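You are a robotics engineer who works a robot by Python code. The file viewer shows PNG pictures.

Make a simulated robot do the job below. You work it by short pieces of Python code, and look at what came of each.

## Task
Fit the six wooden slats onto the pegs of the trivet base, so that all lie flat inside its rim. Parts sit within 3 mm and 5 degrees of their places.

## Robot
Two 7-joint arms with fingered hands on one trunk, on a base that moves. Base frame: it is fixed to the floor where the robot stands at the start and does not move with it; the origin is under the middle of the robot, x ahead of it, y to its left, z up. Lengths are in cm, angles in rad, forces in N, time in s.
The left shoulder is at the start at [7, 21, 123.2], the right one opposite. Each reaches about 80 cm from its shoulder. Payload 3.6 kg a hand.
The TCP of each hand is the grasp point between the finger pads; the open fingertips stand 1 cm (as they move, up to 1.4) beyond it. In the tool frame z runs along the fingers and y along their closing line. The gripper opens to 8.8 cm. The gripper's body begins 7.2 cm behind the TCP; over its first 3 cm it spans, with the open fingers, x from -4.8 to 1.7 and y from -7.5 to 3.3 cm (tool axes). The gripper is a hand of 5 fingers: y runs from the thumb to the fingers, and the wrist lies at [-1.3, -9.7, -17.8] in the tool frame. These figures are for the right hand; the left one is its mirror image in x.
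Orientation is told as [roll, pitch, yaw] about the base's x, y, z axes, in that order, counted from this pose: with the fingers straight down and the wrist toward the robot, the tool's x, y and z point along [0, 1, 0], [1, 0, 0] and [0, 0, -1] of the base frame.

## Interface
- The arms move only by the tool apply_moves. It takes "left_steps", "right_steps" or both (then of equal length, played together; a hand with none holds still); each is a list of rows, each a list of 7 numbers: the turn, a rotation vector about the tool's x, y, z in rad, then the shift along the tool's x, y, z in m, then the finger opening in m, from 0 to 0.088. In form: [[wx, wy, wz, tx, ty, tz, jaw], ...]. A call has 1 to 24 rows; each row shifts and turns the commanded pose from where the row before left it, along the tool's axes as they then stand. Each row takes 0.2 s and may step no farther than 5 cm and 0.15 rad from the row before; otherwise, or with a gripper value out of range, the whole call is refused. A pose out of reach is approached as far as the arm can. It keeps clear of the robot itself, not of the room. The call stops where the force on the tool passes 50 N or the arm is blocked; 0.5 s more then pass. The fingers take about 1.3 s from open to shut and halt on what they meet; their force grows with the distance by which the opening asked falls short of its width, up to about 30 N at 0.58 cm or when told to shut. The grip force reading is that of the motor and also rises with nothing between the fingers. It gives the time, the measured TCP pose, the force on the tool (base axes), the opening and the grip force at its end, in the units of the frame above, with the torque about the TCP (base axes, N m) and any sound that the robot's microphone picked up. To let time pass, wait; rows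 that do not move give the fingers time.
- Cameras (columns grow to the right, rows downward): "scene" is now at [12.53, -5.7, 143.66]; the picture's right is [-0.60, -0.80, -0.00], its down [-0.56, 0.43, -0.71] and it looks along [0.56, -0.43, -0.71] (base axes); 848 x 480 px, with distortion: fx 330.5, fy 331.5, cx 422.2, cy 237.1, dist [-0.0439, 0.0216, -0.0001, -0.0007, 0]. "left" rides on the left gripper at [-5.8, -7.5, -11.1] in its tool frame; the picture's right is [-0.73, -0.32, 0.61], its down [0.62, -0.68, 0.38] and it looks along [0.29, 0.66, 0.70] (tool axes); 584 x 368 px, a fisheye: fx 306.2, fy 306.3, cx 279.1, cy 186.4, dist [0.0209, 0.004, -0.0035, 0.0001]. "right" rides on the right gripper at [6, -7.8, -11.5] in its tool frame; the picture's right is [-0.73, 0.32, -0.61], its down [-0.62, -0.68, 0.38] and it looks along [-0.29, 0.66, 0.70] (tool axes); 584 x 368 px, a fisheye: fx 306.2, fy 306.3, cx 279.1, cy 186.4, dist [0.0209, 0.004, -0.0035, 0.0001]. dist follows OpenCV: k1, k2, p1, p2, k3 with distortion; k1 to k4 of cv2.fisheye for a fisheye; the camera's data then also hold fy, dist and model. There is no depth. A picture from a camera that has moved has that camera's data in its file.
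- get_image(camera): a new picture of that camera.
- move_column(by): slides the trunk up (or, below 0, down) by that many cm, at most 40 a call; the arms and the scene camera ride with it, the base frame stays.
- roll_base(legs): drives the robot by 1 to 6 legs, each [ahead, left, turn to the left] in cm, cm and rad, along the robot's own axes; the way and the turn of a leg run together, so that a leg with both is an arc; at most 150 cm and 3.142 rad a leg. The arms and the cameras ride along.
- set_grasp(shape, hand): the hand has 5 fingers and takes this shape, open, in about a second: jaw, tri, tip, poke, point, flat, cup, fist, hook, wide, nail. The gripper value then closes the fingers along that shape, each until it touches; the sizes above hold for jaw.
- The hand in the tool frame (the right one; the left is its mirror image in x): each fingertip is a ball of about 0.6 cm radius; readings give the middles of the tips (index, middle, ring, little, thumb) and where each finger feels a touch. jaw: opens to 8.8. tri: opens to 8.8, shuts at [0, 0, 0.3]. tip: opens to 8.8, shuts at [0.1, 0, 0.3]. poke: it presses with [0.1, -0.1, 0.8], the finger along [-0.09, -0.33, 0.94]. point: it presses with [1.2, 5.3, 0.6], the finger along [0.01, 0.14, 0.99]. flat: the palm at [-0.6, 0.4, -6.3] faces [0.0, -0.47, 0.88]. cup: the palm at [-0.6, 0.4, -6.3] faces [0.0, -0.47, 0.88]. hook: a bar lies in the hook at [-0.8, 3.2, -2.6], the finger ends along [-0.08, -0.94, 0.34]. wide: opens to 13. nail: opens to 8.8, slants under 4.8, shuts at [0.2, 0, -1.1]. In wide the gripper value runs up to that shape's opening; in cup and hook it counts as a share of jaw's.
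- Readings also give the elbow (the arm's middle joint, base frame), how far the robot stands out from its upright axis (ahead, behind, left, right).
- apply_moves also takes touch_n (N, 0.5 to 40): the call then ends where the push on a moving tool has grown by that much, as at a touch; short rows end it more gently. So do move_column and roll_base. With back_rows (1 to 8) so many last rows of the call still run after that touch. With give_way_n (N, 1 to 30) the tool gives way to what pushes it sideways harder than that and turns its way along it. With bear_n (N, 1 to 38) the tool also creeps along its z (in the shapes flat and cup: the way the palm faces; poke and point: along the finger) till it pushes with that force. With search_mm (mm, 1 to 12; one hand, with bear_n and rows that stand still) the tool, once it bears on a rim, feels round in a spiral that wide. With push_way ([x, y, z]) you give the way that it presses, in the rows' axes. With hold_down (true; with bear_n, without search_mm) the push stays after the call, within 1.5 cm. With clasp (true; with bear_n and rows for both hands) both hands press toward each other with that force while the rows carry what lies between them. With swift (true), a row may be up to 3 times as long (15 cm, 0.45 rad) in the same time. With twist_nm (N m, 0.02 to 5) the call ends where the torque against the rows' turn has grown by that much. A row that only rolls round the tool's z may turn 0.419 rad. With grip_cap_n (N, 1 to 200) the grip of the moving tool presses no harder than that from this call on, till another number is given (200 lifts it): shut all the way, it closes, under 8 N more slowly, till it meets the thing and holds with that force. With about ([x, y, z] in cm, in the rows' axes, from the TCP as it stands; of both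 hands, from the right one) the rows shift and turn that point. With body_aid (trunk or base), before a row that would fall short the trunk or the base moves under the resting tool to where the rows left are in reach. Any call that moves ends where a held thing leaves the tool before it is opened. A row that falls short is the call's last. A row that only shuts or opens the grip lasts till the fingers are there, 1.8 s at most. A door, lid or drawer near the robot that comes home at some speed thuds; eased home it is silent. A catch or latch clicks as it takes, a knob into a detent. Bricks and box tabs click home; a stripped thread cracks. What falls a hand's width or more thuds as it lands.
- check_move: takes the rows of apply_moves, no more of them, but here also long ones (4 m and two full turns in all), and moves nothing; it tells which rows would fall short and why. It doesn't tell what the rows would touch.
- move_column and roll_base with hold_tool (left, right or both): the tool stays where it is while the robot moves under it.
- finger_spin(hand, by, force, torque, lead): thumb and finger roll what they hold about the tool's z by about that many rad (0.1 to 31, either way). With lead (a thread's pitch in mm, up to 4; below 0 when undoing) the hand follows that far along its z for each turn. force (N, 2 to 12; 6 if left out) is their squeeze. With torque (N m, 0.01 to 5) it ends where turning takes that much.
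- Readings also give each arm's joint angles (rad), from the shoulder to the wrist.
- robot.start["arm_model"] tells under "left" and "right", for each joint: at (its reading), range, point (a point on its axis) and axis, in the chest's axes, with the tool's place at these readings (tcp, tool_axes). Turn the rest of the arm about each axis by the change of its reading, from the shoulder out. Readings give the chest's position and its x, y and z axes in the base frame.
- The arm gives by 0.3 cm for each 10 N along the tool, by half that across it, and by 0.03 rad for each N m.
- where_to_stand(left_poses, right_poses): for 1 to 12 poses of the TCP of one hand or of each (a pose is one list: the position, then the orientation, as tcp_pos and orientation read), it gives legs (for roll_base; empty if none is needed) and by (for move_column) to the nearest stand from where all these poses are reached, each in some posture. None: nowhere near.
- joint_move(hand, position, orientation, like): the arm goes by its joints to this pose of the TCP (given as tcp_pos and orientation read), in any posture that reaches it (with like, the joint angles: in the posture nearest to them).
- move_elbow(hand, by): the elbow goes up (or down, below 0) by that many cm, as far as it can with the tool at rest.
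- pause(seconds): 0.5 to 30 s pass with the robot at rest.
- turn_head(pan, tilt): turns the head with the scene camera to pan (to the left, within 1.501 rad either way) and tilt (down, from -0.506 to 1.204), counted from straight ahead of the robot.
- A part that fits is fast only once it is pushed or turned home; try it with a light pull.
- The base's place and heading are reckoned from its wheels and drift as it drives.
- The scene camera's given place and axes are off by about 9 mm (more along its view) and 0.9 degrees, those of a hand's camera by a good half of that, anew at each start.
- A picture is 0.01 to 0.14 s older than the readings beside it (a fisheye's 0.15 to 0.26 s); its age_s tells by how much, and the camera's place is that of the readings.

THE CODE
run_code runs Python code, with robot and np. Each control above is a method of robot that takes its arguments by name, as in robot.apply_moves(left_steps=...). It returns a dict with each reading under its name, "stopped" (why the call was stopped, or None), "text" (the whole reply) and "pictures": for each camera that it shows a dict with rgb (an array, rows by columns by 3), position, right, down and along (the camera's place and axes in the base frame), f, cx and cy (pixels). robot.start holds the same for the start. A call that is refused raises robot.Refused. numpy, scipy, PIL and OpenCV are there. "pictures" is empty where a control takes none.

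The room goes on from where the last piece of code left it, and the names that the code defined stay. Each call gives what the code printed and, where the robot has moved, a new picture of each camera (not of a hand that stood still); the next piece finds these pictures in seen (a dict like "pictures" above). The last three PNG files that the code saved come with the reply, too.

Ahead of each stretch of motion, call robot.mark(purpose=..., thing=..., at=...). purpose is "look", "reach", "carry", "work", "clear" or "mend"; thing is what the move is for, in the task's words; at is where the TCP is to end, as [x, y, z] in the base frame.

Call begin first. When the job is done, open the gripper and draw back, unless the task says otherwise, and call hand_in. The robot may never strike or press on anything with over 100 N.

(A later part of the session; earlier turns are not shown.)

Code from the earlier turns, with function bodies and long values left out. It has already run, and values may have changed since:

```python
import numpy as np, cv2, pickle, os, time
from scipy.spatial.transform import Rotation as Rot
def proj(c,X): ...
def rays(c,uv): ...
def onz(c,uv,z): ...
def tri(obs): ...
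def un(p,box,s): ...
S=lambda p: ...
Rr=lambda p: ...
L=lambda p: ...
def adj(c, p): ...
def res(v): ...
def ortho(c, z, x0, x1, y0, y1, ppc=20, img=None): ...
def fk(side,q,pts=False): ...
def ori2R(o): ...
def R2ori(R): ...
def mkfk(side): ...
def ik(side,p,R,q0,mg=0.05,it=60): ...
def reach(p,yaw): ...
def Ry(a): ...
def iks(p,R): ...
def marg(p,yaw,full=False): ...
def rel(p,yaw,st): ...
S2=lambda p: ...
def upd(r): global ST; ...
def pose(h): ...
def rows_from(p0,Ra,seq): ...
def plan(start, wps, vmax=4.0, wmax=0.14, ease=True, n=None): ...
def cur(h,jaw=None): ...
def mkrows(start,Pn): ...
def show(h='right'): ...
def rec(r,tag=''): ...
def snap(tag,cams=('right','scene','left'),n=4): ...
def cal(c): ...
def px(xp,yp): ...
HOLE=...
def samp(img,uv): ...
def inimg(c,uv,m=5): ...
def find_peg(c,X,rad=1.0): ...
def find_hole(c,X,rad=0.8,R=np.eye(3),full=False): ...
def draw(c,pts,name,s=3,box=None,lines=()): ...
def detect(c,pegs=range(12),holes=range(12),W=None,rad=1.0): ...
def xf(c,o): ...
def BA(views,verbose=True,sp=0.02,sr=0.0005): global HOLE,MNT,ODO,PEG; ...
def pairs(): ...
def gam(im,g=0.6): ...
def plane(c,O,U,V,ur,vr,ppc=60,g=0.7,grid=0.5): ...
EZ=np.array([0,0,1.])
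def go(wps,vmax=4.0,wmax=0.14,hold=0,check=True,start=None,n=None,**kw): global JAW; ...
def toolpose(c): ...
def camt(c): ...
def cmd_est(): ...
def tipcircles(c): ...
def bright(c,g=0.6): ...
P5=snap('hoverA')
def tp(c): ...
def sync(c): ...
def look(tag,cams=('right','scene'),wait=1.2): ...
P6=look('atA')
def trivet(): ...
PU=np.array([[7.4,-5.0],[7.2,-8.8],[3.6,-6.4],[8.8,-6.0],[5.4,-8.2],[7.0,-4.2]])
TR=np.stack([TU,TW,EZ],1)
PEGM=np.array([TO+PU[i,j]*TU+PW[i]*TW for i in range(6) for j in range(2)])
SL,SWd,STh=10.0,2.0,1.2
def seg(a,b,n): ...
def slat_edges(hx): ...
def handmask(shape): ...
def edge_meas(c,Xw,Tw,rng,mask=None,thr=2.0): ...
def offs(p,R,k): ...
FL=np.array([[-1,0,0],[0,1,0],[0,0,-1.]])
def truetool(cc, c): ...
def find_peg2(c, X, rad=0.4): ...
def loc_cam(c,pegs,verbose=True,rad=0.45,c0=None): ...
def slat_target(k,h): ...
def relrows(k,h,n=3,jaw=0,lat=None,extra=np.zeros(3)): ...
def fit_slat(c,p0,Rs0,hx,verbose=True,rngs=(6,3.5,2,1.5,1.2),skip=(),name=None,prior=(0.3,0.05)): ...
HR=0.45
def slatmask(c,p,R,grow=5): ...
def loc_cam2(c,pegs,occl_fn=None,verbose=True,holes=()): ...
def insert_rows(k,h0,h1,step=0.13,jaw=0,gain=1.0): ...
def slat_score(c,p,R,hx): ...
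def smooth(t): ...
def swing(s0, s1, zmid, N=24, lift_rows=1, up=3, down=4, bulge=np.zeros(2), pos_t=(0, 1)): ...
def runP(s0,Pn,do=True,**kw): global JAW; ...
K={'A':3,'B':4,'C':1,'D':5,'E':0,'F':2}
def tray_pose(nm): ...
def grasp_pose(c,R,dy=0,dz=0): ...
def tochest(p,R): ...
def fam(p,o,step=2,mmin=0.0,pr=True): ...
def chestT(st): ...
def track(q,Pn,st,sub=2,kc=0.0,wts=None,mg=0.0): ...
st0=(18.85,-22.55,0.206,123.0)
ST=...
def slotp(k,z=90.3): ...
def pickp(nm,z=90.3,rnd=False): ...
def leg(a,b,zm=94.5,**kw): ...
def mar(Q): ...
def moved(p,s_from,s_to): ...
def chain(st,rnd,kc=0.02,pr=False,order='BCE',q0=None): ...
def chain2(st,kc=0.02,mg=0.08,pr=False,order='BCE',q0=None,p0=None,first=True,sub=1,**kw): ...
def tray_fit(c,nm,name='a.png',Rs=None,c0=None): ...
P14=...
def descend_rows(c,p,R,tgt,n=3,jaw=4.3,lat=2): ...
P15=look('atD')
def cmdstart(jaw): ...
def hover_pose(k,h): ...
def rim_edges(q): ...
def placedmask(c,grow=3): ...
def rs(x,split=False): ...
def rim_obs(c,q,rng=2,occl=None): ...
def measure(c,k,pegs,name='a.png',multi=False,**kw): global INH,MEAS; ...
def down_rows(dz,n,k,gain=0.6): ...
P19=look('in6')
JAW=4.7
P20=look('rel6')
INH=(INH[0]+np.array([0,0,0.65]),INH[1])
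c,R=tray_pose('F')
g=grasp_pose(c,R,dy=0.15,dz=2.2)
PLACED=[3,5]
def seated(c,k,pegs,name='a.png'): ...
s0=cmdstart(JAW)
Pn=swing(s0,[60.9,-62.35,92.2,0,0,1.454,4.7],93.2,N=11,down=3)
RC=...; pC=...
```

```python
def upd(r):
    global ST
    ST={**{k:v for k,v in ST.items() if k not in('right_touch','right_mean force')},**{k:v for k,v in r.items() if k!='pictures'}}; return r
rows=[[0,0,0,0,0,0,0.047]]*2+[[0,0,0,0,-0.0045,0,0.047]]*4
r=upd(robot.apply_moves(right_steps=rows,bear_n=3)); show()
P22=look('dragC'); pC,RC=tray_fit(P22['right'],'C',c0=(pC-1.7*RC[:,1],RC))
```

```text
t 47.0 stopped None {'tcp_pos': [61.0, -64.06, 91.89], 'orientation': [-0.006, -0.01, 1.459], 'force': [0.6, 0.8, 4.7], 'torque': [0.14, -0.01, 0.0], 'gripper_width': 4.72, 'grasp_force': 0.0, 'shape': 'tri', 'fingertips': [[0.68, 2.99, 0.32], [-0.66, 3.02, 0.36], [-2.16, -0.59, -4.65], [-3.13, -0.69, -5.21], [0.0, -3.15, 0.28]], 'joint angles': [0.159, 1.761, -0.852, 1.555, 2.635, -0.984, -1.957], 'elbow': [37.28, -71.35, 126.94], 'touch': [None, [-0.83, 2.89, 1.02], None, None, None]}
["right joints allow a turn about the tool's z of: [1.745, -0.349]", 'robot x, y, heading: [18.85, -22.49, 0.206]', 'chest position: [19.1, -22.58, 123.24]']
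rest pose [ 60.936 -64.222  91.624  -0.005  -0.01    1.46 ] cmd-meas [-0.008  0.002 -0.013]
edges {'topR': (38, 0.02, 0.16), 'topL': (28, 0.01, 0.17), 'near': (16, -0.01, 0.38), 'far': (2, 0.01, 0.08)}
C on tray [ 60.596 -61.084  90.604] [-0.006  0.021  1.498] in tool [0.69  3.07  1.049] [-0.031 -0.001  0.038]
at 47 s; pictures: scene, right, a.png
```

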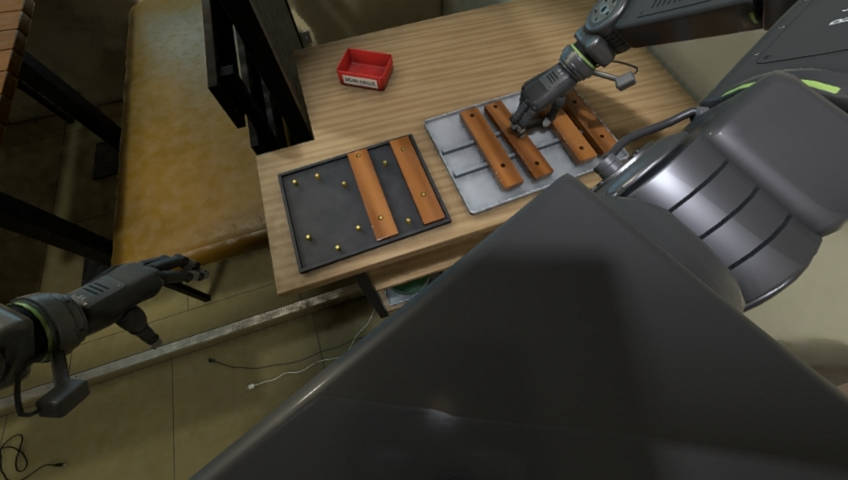

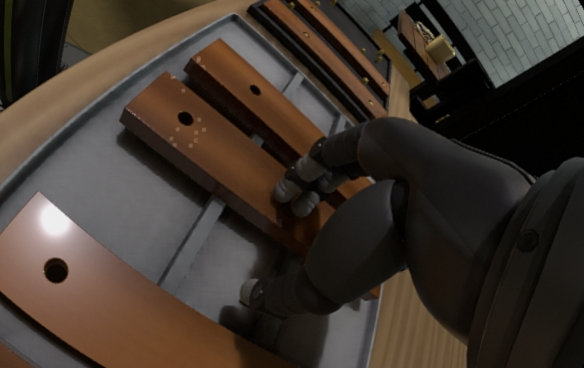

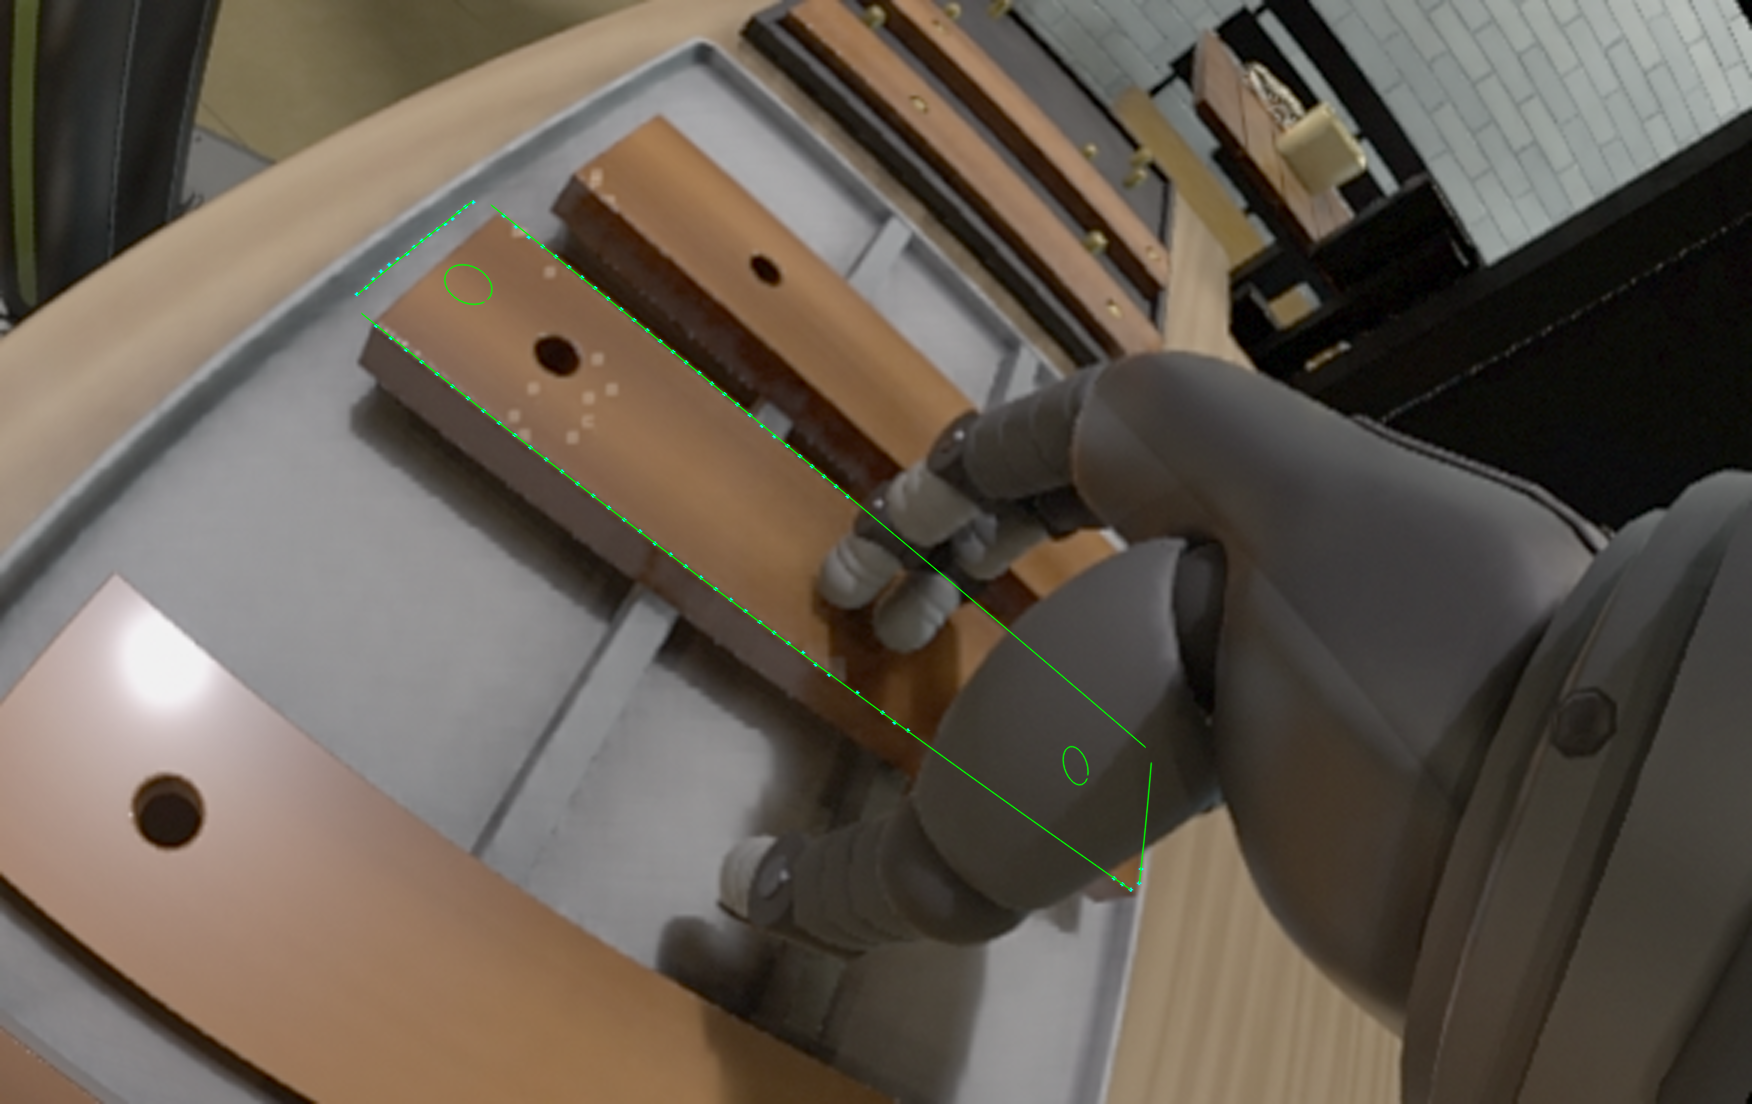

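```python
GZ=0.2
c,R=tray_pose('F'); g=grasp_pose(c,R,dy=0.12,dz=2.1)
robot.mark(purpose="reach",thing="third wooden slat",at=[float(g[0]),float(g[1]),90.6])
s0=cmdstart(JAW); Pn=swing(s0,np.r_[g,4.3],93.2,N=8,down=3,up=2); Pn[:,6]=4.3
if runP(s0,Pn):
    P23=look('hovF'); pF_,RF=tray_fit(P23['right'],'F')
    rows=descend_rows(P23['right'],pF_,RF,(0,-0.1,0.2),lat=1); ck=robot.check_move(right_steps=rows)['text']; print(ck[:200])
    if ck.startswith('every row'):
        r=upd(robot.apply_moves(right_steps=rows,touch_n=5)); show()
        P24=look('atF'); pF_,RF=tray_fit(P24['right'],'F',c0=(pF_,RF))
```

```text
8 rows [0.002 0.026] ok
target [ 59.289 -76.587  92.726   0.      0.      1.457   4.3  ]
t 49.3 stopped None {'tcp_pos': [59.42, -76.62, 92.74], 'orientation': [-0.001, 0.004, 1.45], 'force': [-0.1, 0.4, -0.3], 'torque': [0.0, 0.0, 0.0], 'gripper_width': 4.22, 'grasp_force': 0.0, 'shape': 'tri', 'fingertips': [[0.72, 2.68, 0.28], [-0.71, 2.82, 0.26], [-2.16, -0.59, -4.65], [-3.01, -0.76, -5.29], [-0.03, -2.79, 0.23]], 'joint angles': [0.208, 1.663, -0.902, 1.04, 2.658, -1.363, -2.187], 'elbow': [37.93, -71.59, 124.24]}
["right joints allow a turn about the tool's z of: [2.443, 0.0]", 'robot x, y, heading: [18.85, -22.5, 0.206]', 'chest position: [19.07, -22.65, 123.15]']
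rest pose [ 59.349 -76.784  92.786  -0.001   0.003   1.449] cmd-meas [-0.011  0.294  0.02 ]
edges {'topR': (46, 0.04, 0.25), 'topL': (39, 0.02, 0.2), 'near': (16, -0.2, 0.54), 'far': (10, -0.01, 0.06), 'hnear': (28, -0.15, 0.13)}
F on tray [ 59.422 -76.762  90.533] [0.001 0.007 1.455] in tool [-0.068  0.038  2.253] [-0.004  0.001  0.006]
move [ 0.085  0.121 -2.053] [-0.003  0.001 -0.006]
every row is in reach
right fingertips at the last pose, as now bent (base frame): [[59.0, -73.7, 90.5], [60.4, -73.7, 90.5], [61.5, -77.2, 95.5], [62.3, -77.4, 96.0], [59.1, -79.2, 90.6]]
t 50.5 stopped None {'tcp_pos': [59.42, -76.34, 90.84], 'orientation': [-0.001, 0.0, 1.46], 'force': [0.3, -0.6, 1.4], 'torque': [0.06, -0.04, -0.01], 'gripper_width': 4.19, 'grasp_force': 0.0, 'shape': 'tri', 'fingertips': [[0.72, 2.68, 0.28], [-0.66, 2.72, 0.27], [-2.16, -0.59, -4.65], [-3.01, -0.76, -5.29], [-0.03, -2.79, 0.23]], 'joint angles': [0.208, 1.613, -0.895, 1.007, 2.627, -1.356, -2.201], 'elbow': [38.45, -71.5, 122.49], 'touch': [None, [-0.77, 3.99, -0.03], None, None, None]}
["right joints allow a turn about the tool's z of: [2.094, 0.0]", 'robot x, y, heading: [18.85, -22.5, 0.206]', 'chest position: [19.06, -22.66, 123.16]']
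rest pose [ 59.409 -76.48   90.848   0.     -0.      1.458] cmd-meas [ 0.001  0.086 -0.06 ]
edges {'topR': (45, 0.02, 0.36), 'topL': (31, 0.02, 0.17), 'near': (16, -0.04, 0.45), 'far': (10, -0.07, 0.21), 'hnear': (28, -0.27, 0.21)}
F on tray [ 59.441 -76.604  90.322] [ 0.002 -0.003  1.456] in tool [-0.046 -0.12   0.526] [ 0.002  0.001 -0.002]
at 51 s; pictures: scene, right, a.png
```

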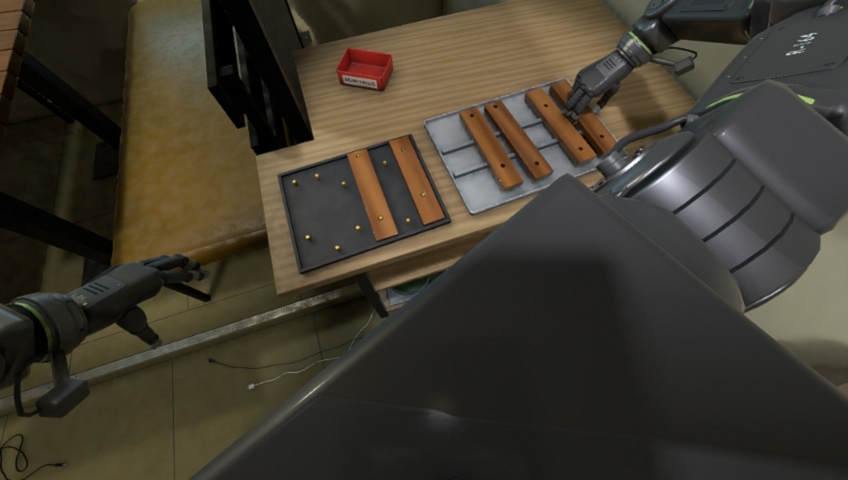

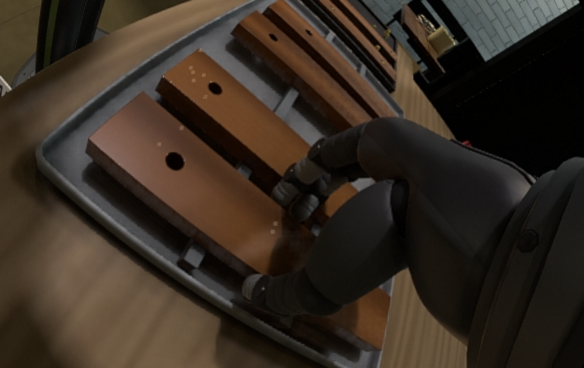

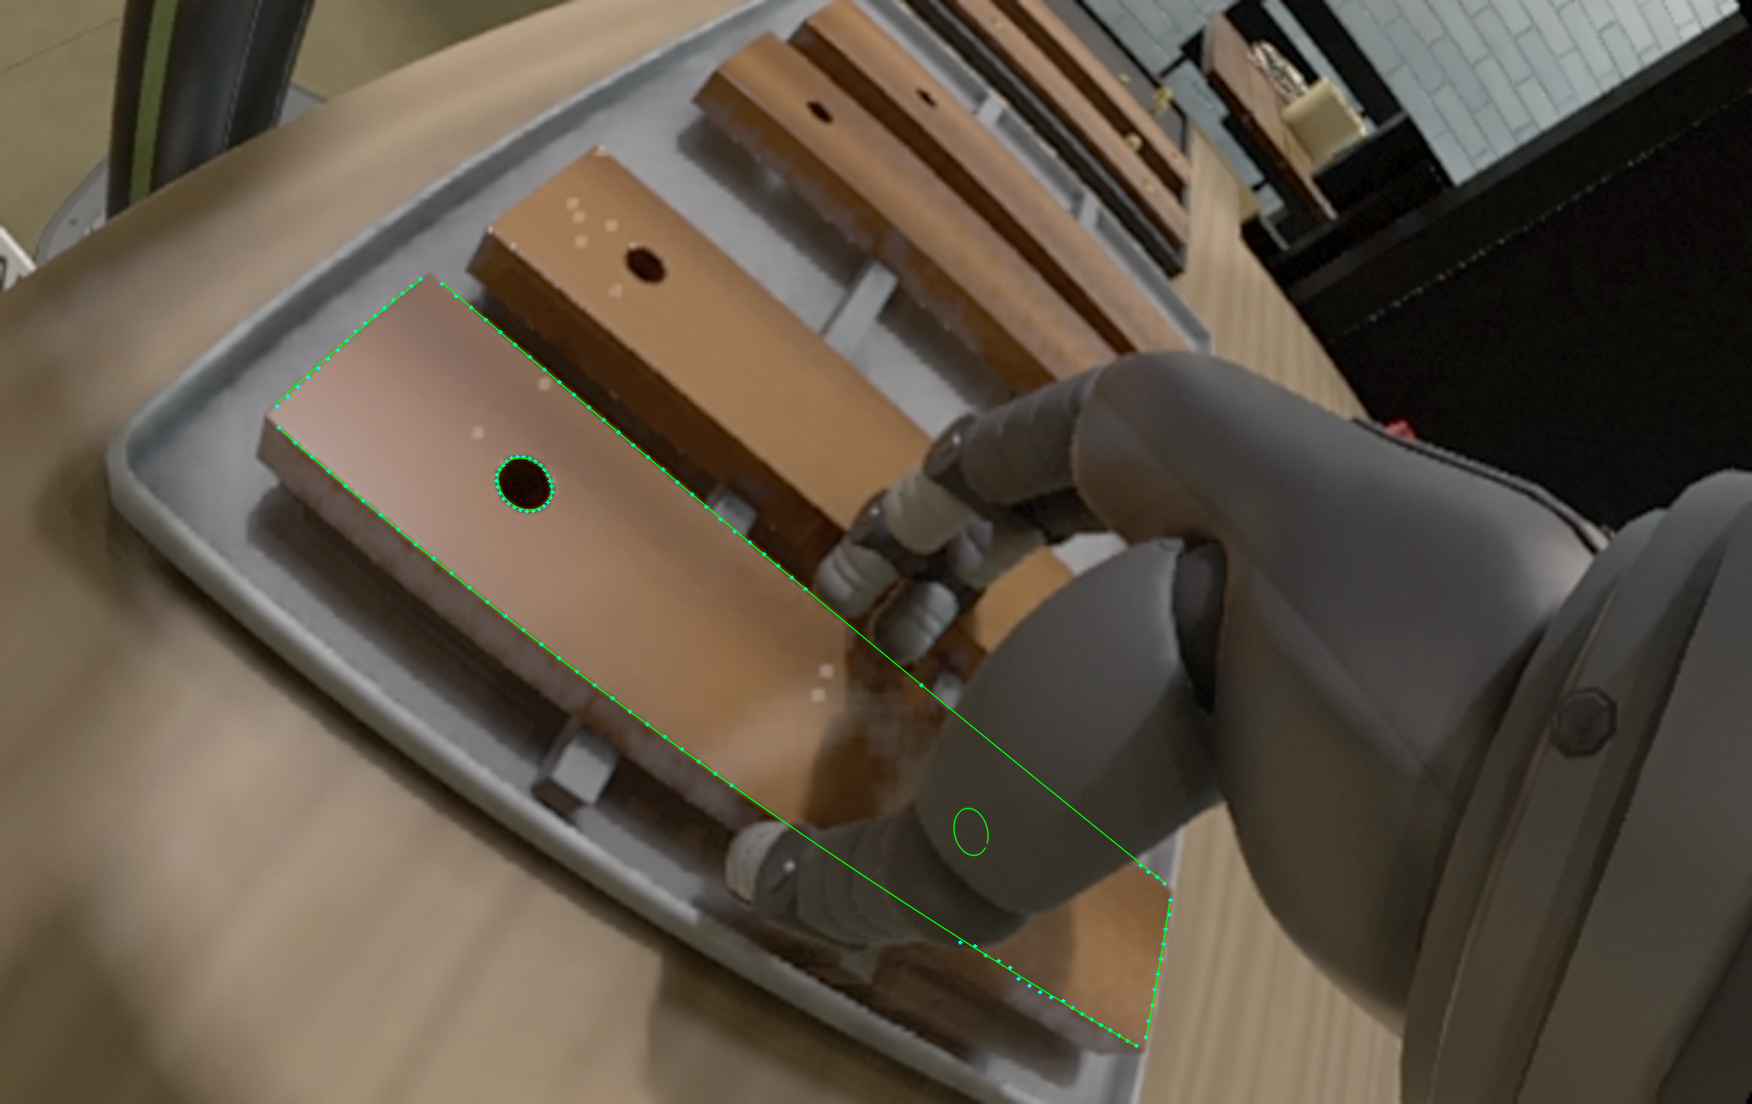

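```python
c=P24['right']; b=cal(c); pt,Rt=toolpose(c)
for skip in(('botR',),('botR','near'),('near',),()):
    p,R=fit_slat(b,pF_,RF,PU[2],skip=skip,rngs=(2,1.5,1.2,1.2),prior=(0.3,0.005)); print(skip,Rt.T@(p-pt),Rot.from_matrix(FL.T@Rt.T@R).as_rotvec())
E=slat_edges(PU[2]); draw(bright(b,0.8),[],'a.png',10,(75,80,200,185),[proj(b,e[1]@RF.T+pF_) for e in E])
draw(bright(b,0.6),[],'b.png',10,(300,270,410,368),[proj(b,e[1]@RF.T+pF_) for e in E])
```

```text
edges {'topR': (45, 0.03, 0.37), 'topL': (31, 0.02, 0.17), 'near': (16, -0.02, 0.45), 'far': (10, -0.07, 0.21), 'hnear': (28, -0.26, 0.21)}
('botR',) [-0.045 -0.119  0.527] [ 0.003  0.001 -0.002]
edges {'topR': (45, 0.04, 0.37), 'topL': (31, 0.02, 0.17), 'far': (10, -0.05, 0.21), 'hnear': (28, -0.25, 0.21)}
('botR', 'near') [-0.044 -0.121  0.525] [ 0.002  0.001 -0.002]
edges {'topR': (45, 0.07, 0.33), 'topL': (32, 0.07, 0.17), 'botR': (44, -0.1, 0.26), 'far': (9, 0.39, 0.44), 'hnear': (28, -0.05, 0.3)}
('near',) [-0.048 -0.246  0.343] [-0.026  0.009  0.001]
edges {'topR': (45, 0.12, 0.34), 'topL': (32, 0.19, 0.16), 'botR': (44, -0.24, 0.27), 'near': (14, -0.35, 0.25), 'far': (9, 0.43, 0.52), 'hnear': (28, -0.23, 0.29)}
() [-0.061 -0.216  0.394] [-0.018  0.002 -0.003]
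at 51 s; pictures: a.png, b.png
```

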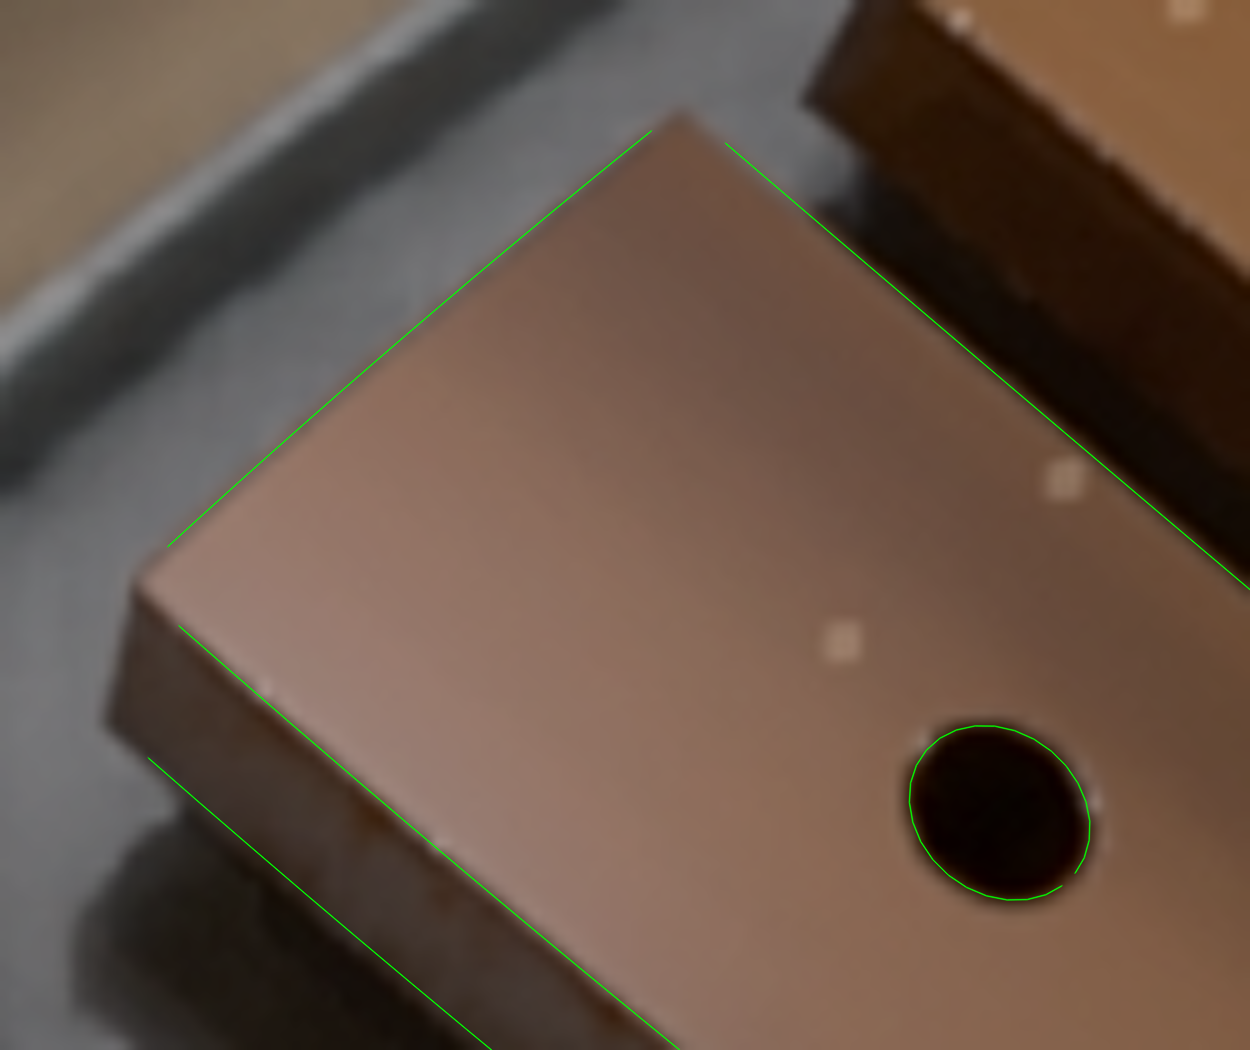

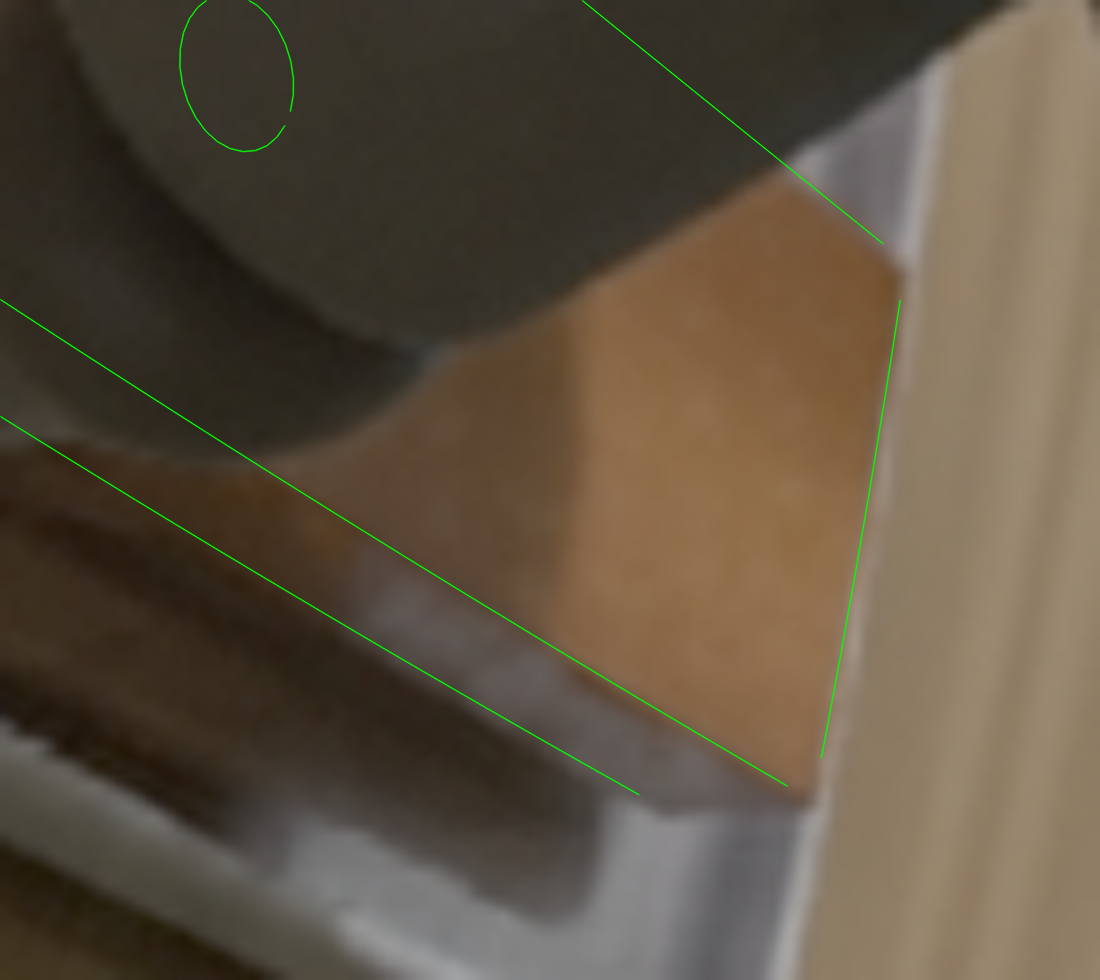

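```python
def slat_edges(hx):
    E=[]
    def add(name,a,b,n): P=seg(a,b,n); t=(np.array(b,float)-a); E.append((name,P,np.tile(t/np.linalg.norm(t),(n,1))))
    add('topR',(-9.7,-SWd,0),(9.7,-SWd,0),60); add('topL',(-9.7,SWd,0),(9.7,SWd,0),60); add('botR',(-9.7,-SWd,-STh),(9.7,-SWd,-STh),60)
    add('near',(-SL,-1.75,0),(-SL,1.75,0),16); add('far',(SL,-1.7,0),(SL,1.7,0),10)
    add('vnear',(-SL,-SWd,-0.25),(-SL,-SWd,-0.95),6); add('vfar',(SL,-SWd,-0.25),(SL,-SWd,-0.95),6)
    an=np.linspace(0,2*np.pi,28,endpoint=False)
    for nm,h in zip(('hfar','hnear'),hx): E.append((nm,np.c_[h+HR*np.cos(an),HR*np.sin(an),0*an],np.c_[-np.sin(an),np.cos(an),0*an]))
    return E
r=upd(robot.apply_moves(right_steps=[[0,0,0,0,-0.0003,0.0022,0.043],[0,0,0,0,0,0,0.0]],grip_cap_n=12)); JAW=0; show()
P25=look('gripF'); pF_,RF=tray_fit(P25['right'],'F',c0=(pF_,RF))
b=cal(P25['right']); pt,Rt=toolpose(P25['right'])
for skip in(('botR','far'),('near',),()):
    p,R=fit_slat(b,pF_,RF,PU[2],skip=skip,rngs=(2,1.5,1.2,1.2),prior=(0.3,0.003)); print(skip,Rt.T@(p-pt),Rot.from_matrix(FL.T@Rt.T@R).as_rotvec())
```

```text
t 51.7 stopped None {'tcp_pos': [59.47, -76.54, 90.55], 'orientation': [-0.001, 0.0, 1.46], 'force': [-0.5, -0.6, 2.4], 'torque': [0.02, -0.05, 0.03], 'gripper_width': 3.46, 'grasp_force': 11.9, 'shape': 'tri', 'fingertips': [[0.75, 2.4, 0.4], [-0.74, 2.33, 0.29], [-2.06, -0.62, -4.9], [-3.06, -0.62, -5.37], [0.07, -2.4, 0.32]], 'joint angles': [0.208, 1.604, -0.894, 1.0, 2.62, -1.356, -2.201], 'elbow': [38.57, -71.33, 122.33], 'touch': [[0.71, 1.92, 0.37], [-0.69, 2.05, 0.28], None, None, [-0.03, -2.01, 0.19]]}
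["right joints allow a turn about the tool's z of: [2.094, 0.0]", 'robot x, y, heading: [18.85, -22.5, 0.206]', 'chest position: [19.05, -22.66, 123.15]']
rest pose [ 59.4   -76.528  90.515   0.      0.002   1.457] cmd-meas [0.073 0.061 0.093]
edges {'topR': (45, 0.06, 0.29), 'topL': (30, 0.01, 0.21), 'near': (16, 0.06, 0.43), 'far': (10, 0.06, 0.22), 'vnear': (6, 0.32, 0.06), 'vfar': (6, 0.44, 0.06), 'hnear': (28, -0.24, 0.24)}
F on tray [ 59.425 -76.65   90.439] [-0.     0.001  1.451] in tool [-0.039 -0.118  0.077] [ 0.001 -0.    -0.007]
edges {'topR': (45, 0.05, 0.27), 'topL': (30, -0.0, 0.24), 'near': (16, 0.05, 0.44), 'vnear': (6, 0.38, 0.06), 'vfar': (6, 0.15, 0.06), 'hnear': (28, -0.23, 0.24)}
('botR', 'far') [-0.04  -0.131  0.056] [ 0.    -0.002 -0.007]
edges {'topR': (44, 0.08, 0.21), 'topL': (30, 0.1, 0.2), 'botR': (45, -0.19, 0.28), 'far': (10, 0.28, 0.51), 'vfar': (6, -0.25, 0.12), 'hnear': (28, -0.11, 0.28)}
('near',) [-0.04  -0.221 -0.063] [-0.023  0.012  0.001]
edges {'topR': (45, 0.13, 0.22), 'topL': (30, 0.14, 0.18), 'botR': (44, -0.68, 0.24), 'near': (15, -0.08, 0.22), 'far': (10, 0.14, 0.28), 'vnear': (6, 0.62, 0.05), 'vfar': (6, 0.06, 0.08), 'hnear': (28, -0.18, 0.28)}
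() [-0.048 -0.15   0.043] [-0.006  0.003 -0.005]
at 52 s; pictures: scene, right, a.png
```

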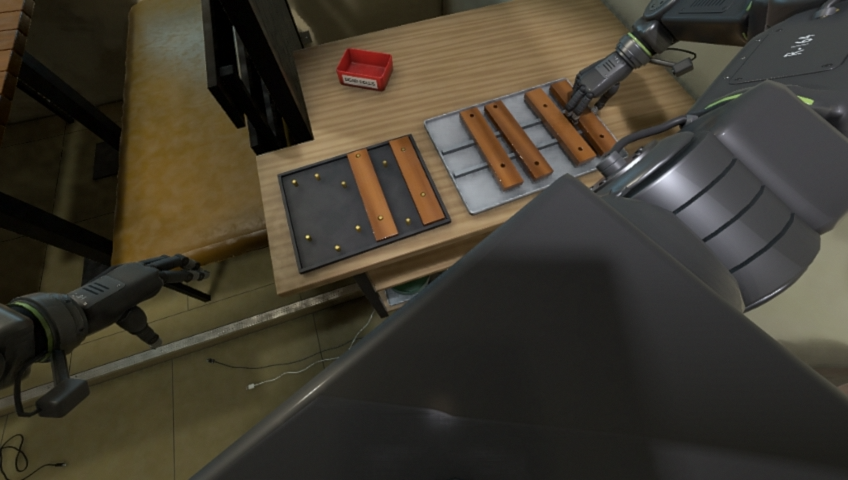

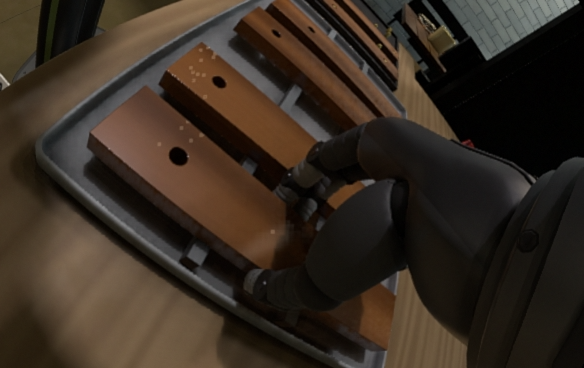

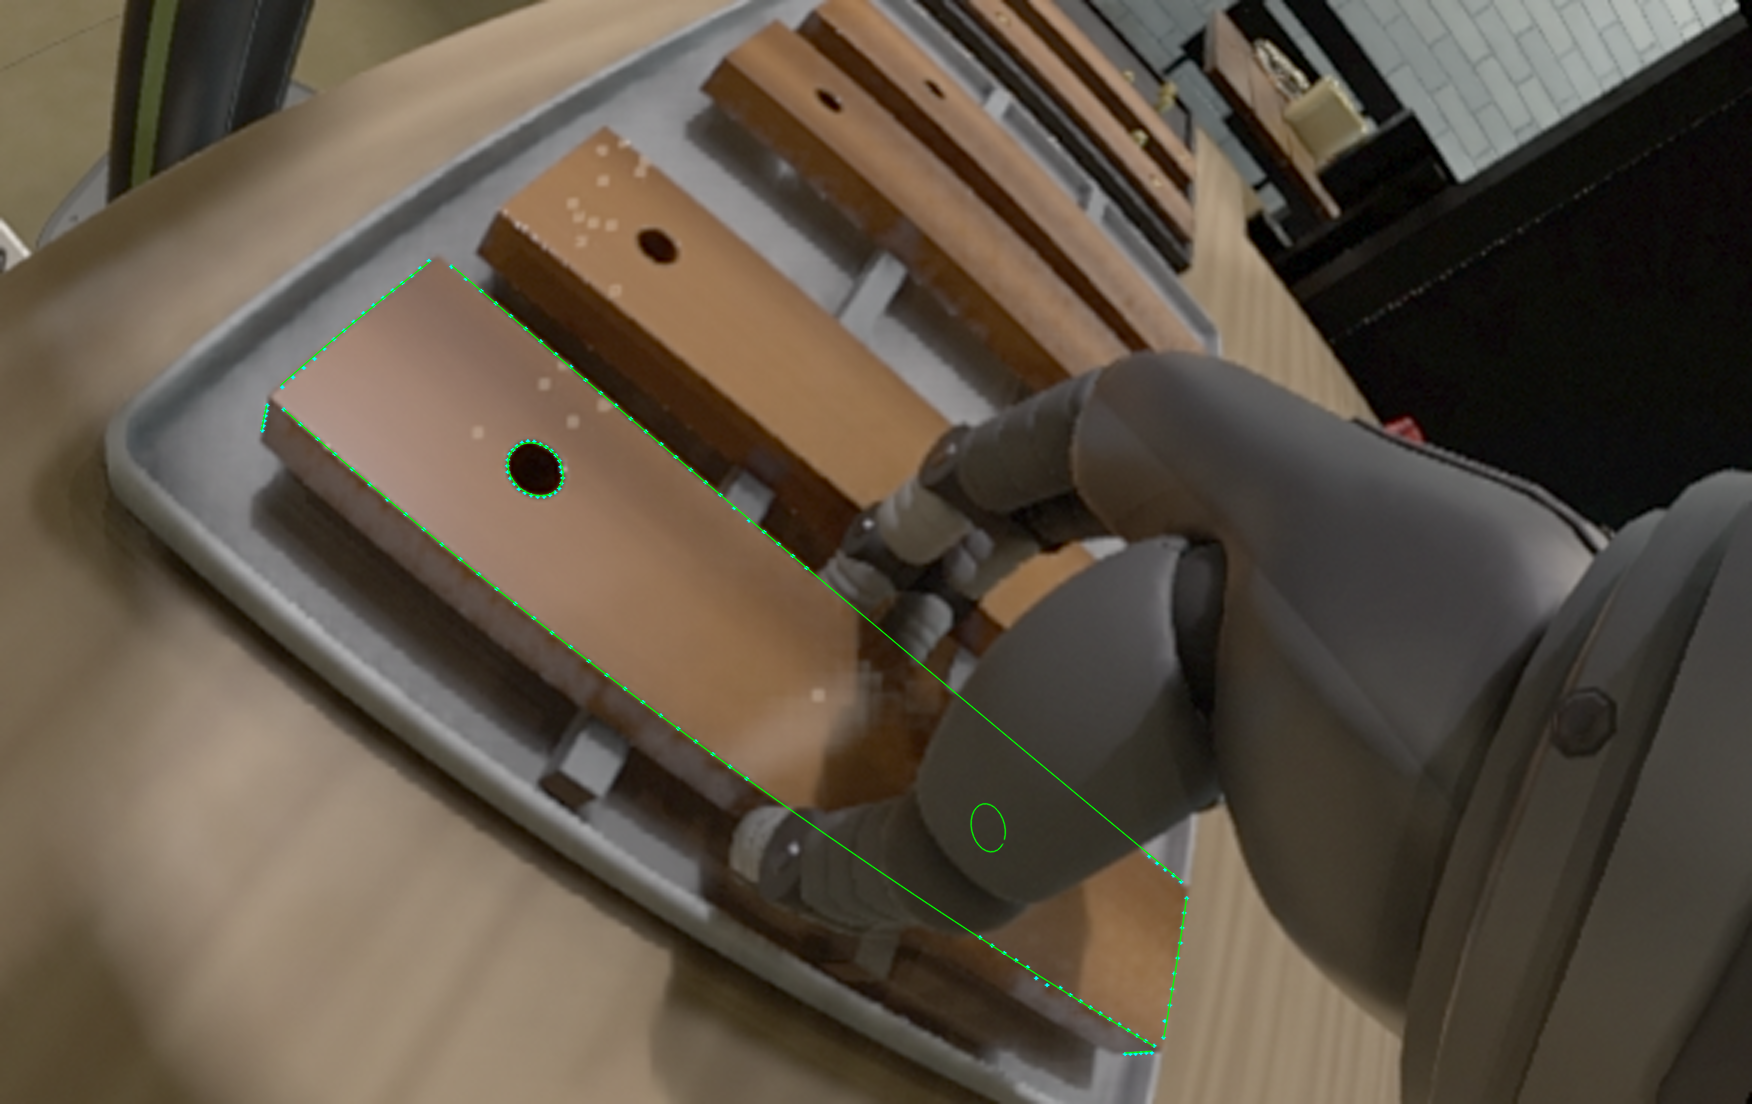

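```python
def botres(P_,nm,c0):
    c=P_['right']; b=cal(c); p,R=fit_slat(b,c0[0],c0[1],PU[K[nm]],verbose=False,skip=('botR','vnear','vfar'),rngs=(5,3,2,1.2,1.2),prior=(0.3,0.005))
    X=seg((-9.5,-2,-1.2),(9.5,-2,-1.2),60); U,N,ok,gm=edge_meas(b,X@R.T+p,np.tile(R[:,0],(60,1)),2,handmask(c['f32'].shape),thr=5)
    e=((proj(b,X@R.T+p)-U)*N).sum(1); sens=((proj(b,(X-[0,0,0.1])@R.T+p)-proj(b,X@R.T+p))*N).sum(1)/0.1
    th=1.2-e/sens; print(nm,ok.sum(),'thickness %.3f'%np.median(th[ok]),'near part %.3f'%np.median(th[ok&(X[:,0]<-6)]),R2ori(R@FL))
for P_,nm in((P5,'A'),(P6,'A'),(P14,'D'),(P15,'D'),(P23,'F'),(P24,'F')): botres(P_,nm,tray_pose(nm))
qn=np.array(ST['right_joint angles']); a=cur('right',0); pF=a.copy(); pF[2]=94; pF[1]+=2
Q,e=track(qn,np.linspace(a,pF,4),st0,kc=0.02); qF=Q[-1]; print(qF,e)
HOLE[4:6,:2]+=np.array([-0.2,-0.9]); HOLE[8:10,:2]+=np.array([0.05,0.6])
t0=time.time(); RES=[]
for bx in(16,19):
  for by in(-7,-4,-1,2):
    for h in(0.05,0.206,0.3):
      for cz in(123,126,129):
        rr=[chain2((bx,by,h,cz),kc=kc,mg=0.06,sub=2 if kc==0.02 else 1) for kc in(0.02,0.05,0.008)]
        RES.append((sum(r_[0]>0 for r_ in rr),max(r_[1] for r_ in rr),min(r_[2] for r_ in rr),min(r_[0] for r_ in rr),bx,by,h,cz))
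RES.sort(key=lambda a:(-a[0],a[1]))
for r_ in RES[:30]: print(np.round(r_,2))
print(time.time()-t0)
```

```text
A 54 thickness 1.305 near part 1.318 [-0.003  0.005  1.453]
A 24 thickness 1.462 near part 1.452 [ 0.006 -0.066  1.455]
D 44 thickness 1.299 near part 1.280 [0.003 0.006 1.456]
D 43 thickness 1.305 near part 1.304 [0.    0.001 1.454]
F 42 thickness 1.289 near part 1.288 [0.    0.006 1.455]
F 37 thickness 1.307 near part 1.300 [ 0.002 -0.002  1.456]
[ 0.221  1.726 -0.923  1.165  2.679 -1.308 -2.144] [0.001 0.001 0.001]
[  3.     0.34   0.79   0.06  16.     2.     0.05 129.  ]
[  3.     0.36   0.78   0.06  19.     2.     0.05 129.  ]
[  3.     0.39   0.3    0.06  16.    -7.     0.3  123.  ]
[  3.     0.39   0.64   0.06  16.    -1.     0.05 129.  ]
[  3.     0.41   0.66   0.1   19.    -1.     0.21 126.  ]
[  3.     0.42   0.57   0.06  19.    -1.     0.05 129.  ]
[  3.     0.42   0.19   0.06  19.    -7.     0.21 123.  ]
[  3.     0.43   0.54   0.06  19.    -7.     0.3  126.  ]
[  3.     0.44   0.64   0.11  19.    -1.     0.21 129.  ]
[  3.     0.44   0.51   0.11  19.    -7.     0.3  129.  ]
[  3.     0.45   0.83   0.12  16.     2.     0.21 126.  ]
[  3.     0.46   0.29   0.06  16.    -7.     0.21 123.  ]
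[  3.     0.46   0.24   0.06  19.    -4.     0.21 123.  ]
[  3.     0.47   0.62   0.15  16.    -4.     0.3  129.  ]
[  3.     0.47   0.63   0.1   16.    -4.     0.3  126.  ]
[  3.     0.49   0.75   0.06  16.     2.     0.05 126.  ]
[  3.     0.5    0.27   0.06  19.    -7.     0.3  123.  ]
[  3.     0.52   0.55   0.06  16.    -4.     0.05 129.  ]
[  3.     0.56   0.55   0.17  19.    -4.     0.3  129.  ]
[  3.     0.56   0.48   0.06  16.    -4.     0.21 129.  ]
[  3.     0.59   0.51   0.06  16.    -7.     0.05 129.  ]
[  3.     0.6    0.57   0.06  16.    -7.     0.3  129.  ]
[  3.     0.6    0.72   0.06  16.     2.     0.05 123.  ]
[  3.     0.61   0.67   0.16  16.    -1.     0.3  129.  ]
[  3.     0.61   0.38   0.06  16.    -1.     0.21 123.  ]
[  3.     0.63   0.68   0.06  19.     2.     0.05 126.  ]
[  3.     0.63   0.72   0.11  19.     2.     0.21 129.  ]
[  3.     0.67   0.63   0.06  16.    -1.     0.05 126.  ]
[  3.     0.7    0.33   0.06  16.    -4.     0.21 123.  ]
[  3.     0.72   0.34   0.06  19.    -7.     0.21 126.  ]
35.143476724624634
at 52 s; pictures: none, as the robot has not moved
```

```python
STh=1.3
def slatmask(c,p,R,grow=5):
    m=np.zeros(c['f32'].shape[:2],np.uint8)
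    for x0 in np.arange(-10,10,2.):
        B=np.array([[x,y,z] for x in(x0,x0+2) for y in(-2,0,2) for z in(0,-STh)]); cv2.fillConvexPoly(m,cv2.convexHull(proj(c,B@R.T+p).round().astype(np.int32)),1)
    return cv2.dilate(m,np.ones((2*grow+1,)*2,np.uint8))
def placedmask(c,grow=3):
    m=np.zeros(c['f32'].shape[:2],np.uint8)
    for k in c.get('placed',PLACED): m|=slatmask(c,*slat_target(k,-STh),grow)
    return m
def seated(c,k,pegs,name='a.png'):
    c['placed']=list(PLACED); cc=loc_cam2(c,pegs); ps,Rs=slat_target(k,-STh+0.03)
    p,R=fit_slat(cc,ps,Rs,PU[k],name=name,skip=('botR','hfar','hnear','vnear','vfar'),rngs=(2,2,1.5,1.5),prior=(0.1,0.01)); o,rv=offs(p,R,k); print('slot',k+1,'far',o[0],'near',o[1],'rot',rv); return o
p,R=fit_slat(b,pF_,RF,PU[2],rngs=(2,1.5,1.2,1.2)); INH=(Rt.T@(p-pt),Rt.T@R); print(INH[0],Rot.from_matrix(FL.T@INH[1]).as_rotvec())
st1=(18.85,-22.55,0.206,126.1); st2=(19,-1.05,0.206,126.1)
a=cur('right',0); a[2]+=3; g=hover_pose(2,2.6); g=np.r_[g,0]; gb=moved(g,st2,st1); print(g,gb)
Q,e=track(qn,np.vstack([a,swing(a,gb,94,N=13,lift_rows=0)]),st1,kc=0.02); print(Q[-1],e.max(),mar(Q).min(0))
for kc in(0.008,0.02,0.05): print(chain2(st2,kc=kc,mg=0.06,q0=Q[-1],p0=g,pr=kc==0.02))
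robot.mark(purpose="carry",thing="third wooden slat",at=[float(g[0]),float(g[1]),90.3])
r=upd(robot.move_column(by=3)); show()
if not r['stopped']:
    s0=cmdstart(0); Pn=swing(s0,gb,93.8,N=12,lift_rows=0)
    if runP(s0,Pn):
        r=upd(robot.roll_base(legs=[[4.54,21.0,0.0]])); show()
        P26=look('hov3'); draw(bright(P26['right']),proj(cal(P26['right']),PEGM),'a.png',3); draw(P26['scene'],proj(cal(P26['scene']),np.vstack([PEGM,HOLE])),'b.png',2)
```

```text
edges {'topR': (45, 0.06, 0.3), 'topL': (30, 0.05, 0.19), 'botR': (45, -0.02, 0.34), 'near': (16, 0.01, 0.43), 'far': (10, 0.07, 0.24), 'vnear': (6, 0.41, 0.07), 'vfar': (6, 0.28, 0.06), 'hnear': (28, -0.23, 0.25)}
[-0.041 -0.127  0.069] [-0.001  0.    -0.007]
[ 64.447 -25.698  93.485  -0.     -0.001   1.444   0.   ] [ 64.297 -47.198  93.485  -0.     -0.001   1.444   0.   ]
[ 0.32   1.43  -0.703  1.858  1.944 -0.887 -1.151] 0.000858948252518836 [1.36  0.862 1.656 0.655 0.224 0.058 0.818]
(np.float64(0.10166481734891009), np.float64(0.408073361312566), np.float64(0.6667284792607001))
0 [ 0.29  1.37 -0.73  1.8   1.91 -0.86 -1.18] err 0.000 marg [1.45 1.12 1.84 0.64 0.91 0.52 1.82] dq 0.03 elbow [ 41. -48. 119.] max x 41 min z 119
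1 [ 0.75  1.59 -1.37  1.68  0.91 -1.31  2.27] err 0.001 marg [1.31 0.71 1.17 0.37 0.92 0.1  0.73] dq 0.41 elbow [ 38. -50. 125.] max x 40 min z 120
2 [-0.88  2.07 -0.2   1.65  0.17  0.66  0.81] err 0.001 marg [0.28 0.49 1.16 0.47 1.93 0.06 0.76] dq 0.20 elbow [ 48. -44. 133.] max x 48 min z 126
3 [ 0.86  1.63 -1.52  1.51  0.96 -1.16  2.12] err 0.000 marg [0.38 0.46 1.02 0.55 1.9  0.26 0.88] dq 0.19 elbow [ 37. -50. 126.] max x 48 min z 126
4 [ 0.55  1.31 -0.98  1.84  1.8  -0.82 -1.02] err 0.001 marg [1.65 0.68 1.05 0.36 1.06 0.21 0.92] dq 0.29 elbow [ 43. -47. 118.] max x 43 min z 118
5 [ 0.84  1.58 -1.56  1.12  1.13 -0.93  1.81] err 0.001 marg [1.62 0.64 0.99 0.4  1.05 0.48 1.19] dq 0.28 elbow [ 38. -50. 124.] max x 43 min z 119
6 [ 0.67  1.21 -1.09  1.86  1.68 -0.81 -0.86] err 0.001 marg [1.74 0.65 1.01 0.35 1.18 0.43 1.21] dq 0.23 elbow [ 45. -45. 117.] max x 45 min z 117
(np.float64(0.10184921124496316), np.float64(0.40823519596868796), np.float64(0.6640062176056922))
(np.float64(0.10229348955612605), np.float64(0.40859449200766035), np.float64(0.6597627254433532))
t 52.8 stopped None {'tcp_pos': [59.61, -76.31, 93.45], 'orientation': [-0.001, 0.002, 1.46], 'force': [-0.8, -0.2, -0.5], 'torque': [-0.02, 0.01, 0.01], 'gripper_width': 3.38, 'grasp_force': 12.7, 'shape': 'tri', 'fingertips': [[0.84, 2.36, 0.31], [-0.74, 2.3, 0.32], [-2.16, -0.45, -5.36], [-3.12, -0.6, -5.92], [0.07, -2.4, 0.32]], 'joint angles': [0.11, 1.613, -0.808, 1.009, 2.634, -1.349, -2.204], 'elbow': [38.46, -71.15, 125.35], 'touch': [[0.71, 2.01, 0.29], [-0.83, 2.02, 0.38], None, None, [0.01, -1.96, 0.28]]}
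['robot x, y, heading: [18.85, -22.5, 0.206]', 'chest position: [19.22, -22.69, 125.96]']
12 rows [0.002 0.037] ok
target [ 64.297 -47.198  93.485  -0.     -0.001   1.444   0.   ]
t 55.7 stopped None {'tcp_pos': [64.36, -47.02, 93.6], 'orientation': [0.003, -0.002, 1.443], 'force': [-0.2, 0.3, -0.5], 'torque': [-0.03, 0.0, -0.01], 'gripper_width': 3.36, 'grasp_force': 12.3, 'shape': 'tri', 'fingertips': [[0.84, 2.36, 0.31], [-0.74, 2.3, 0.32], [-2.14, -0.47, -5.54], [-3.12, -0.6, -5.92], [0.07, -2.4, 0.32]], 'joint angles': [0.211, 1.414, -0.569, 1.878, 1.908, -0.911, -1.117], 'elbow': [39.71, -70.28, 120.33], 'touch': [[0.83, 1.88, 0.28], [-0.82, 2.05, 0.32], None, None, [0.0, -2.06, 0.33]]}
["right joints allow a turn about the tool's z of: [0.524, -0.698]", 'robot x, y, heading: [18.85, -22.5, 0.206]', 'chest position: [19.11, -22.64, 126.0]']
t 57.5 stopped None {'tcp_pos': [64.68, -25.31, 93.46], 'orientation': [0.001, -0.003, 1.442], 'force': [0.6, 0.2, -0.8], 'torque': [0.0, -0.01, 0.01], 'gripper_width': 3.36, 'grasp_force': 12.4, 'shape': 'tri', 'fingertips': [[0.69, 2.36, 0.42], [-0.74, 2.3, 0.32], [-2.03, -0.44, -5.56], [-3.08, -0.53, -6.04], [0.07, -2.4, 0.32]], 'joint angles': [0.211, 1.414, -0.569, 1.878, 1.909, -0.909, -1.119], 'elbow': [40.11, -48.65, 120.04], 'touch': [[0.7, 1.98, 0.45], [-0.8, 1.81, 0.34], None, None, [0.06, -2.08, 0.29]]}
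['robot x, y, heading: [19.22, -0.45, 0.206]', 'chest position: [19.44, -0.89, 126.16]']
rest pose [ 64.648 -25.347  93.452   0.006  -0.004   1.442] cmd-meas [0.077 0.312 0.045]
at 58 s; pictures: scene, right, left, a.png, b.png
```

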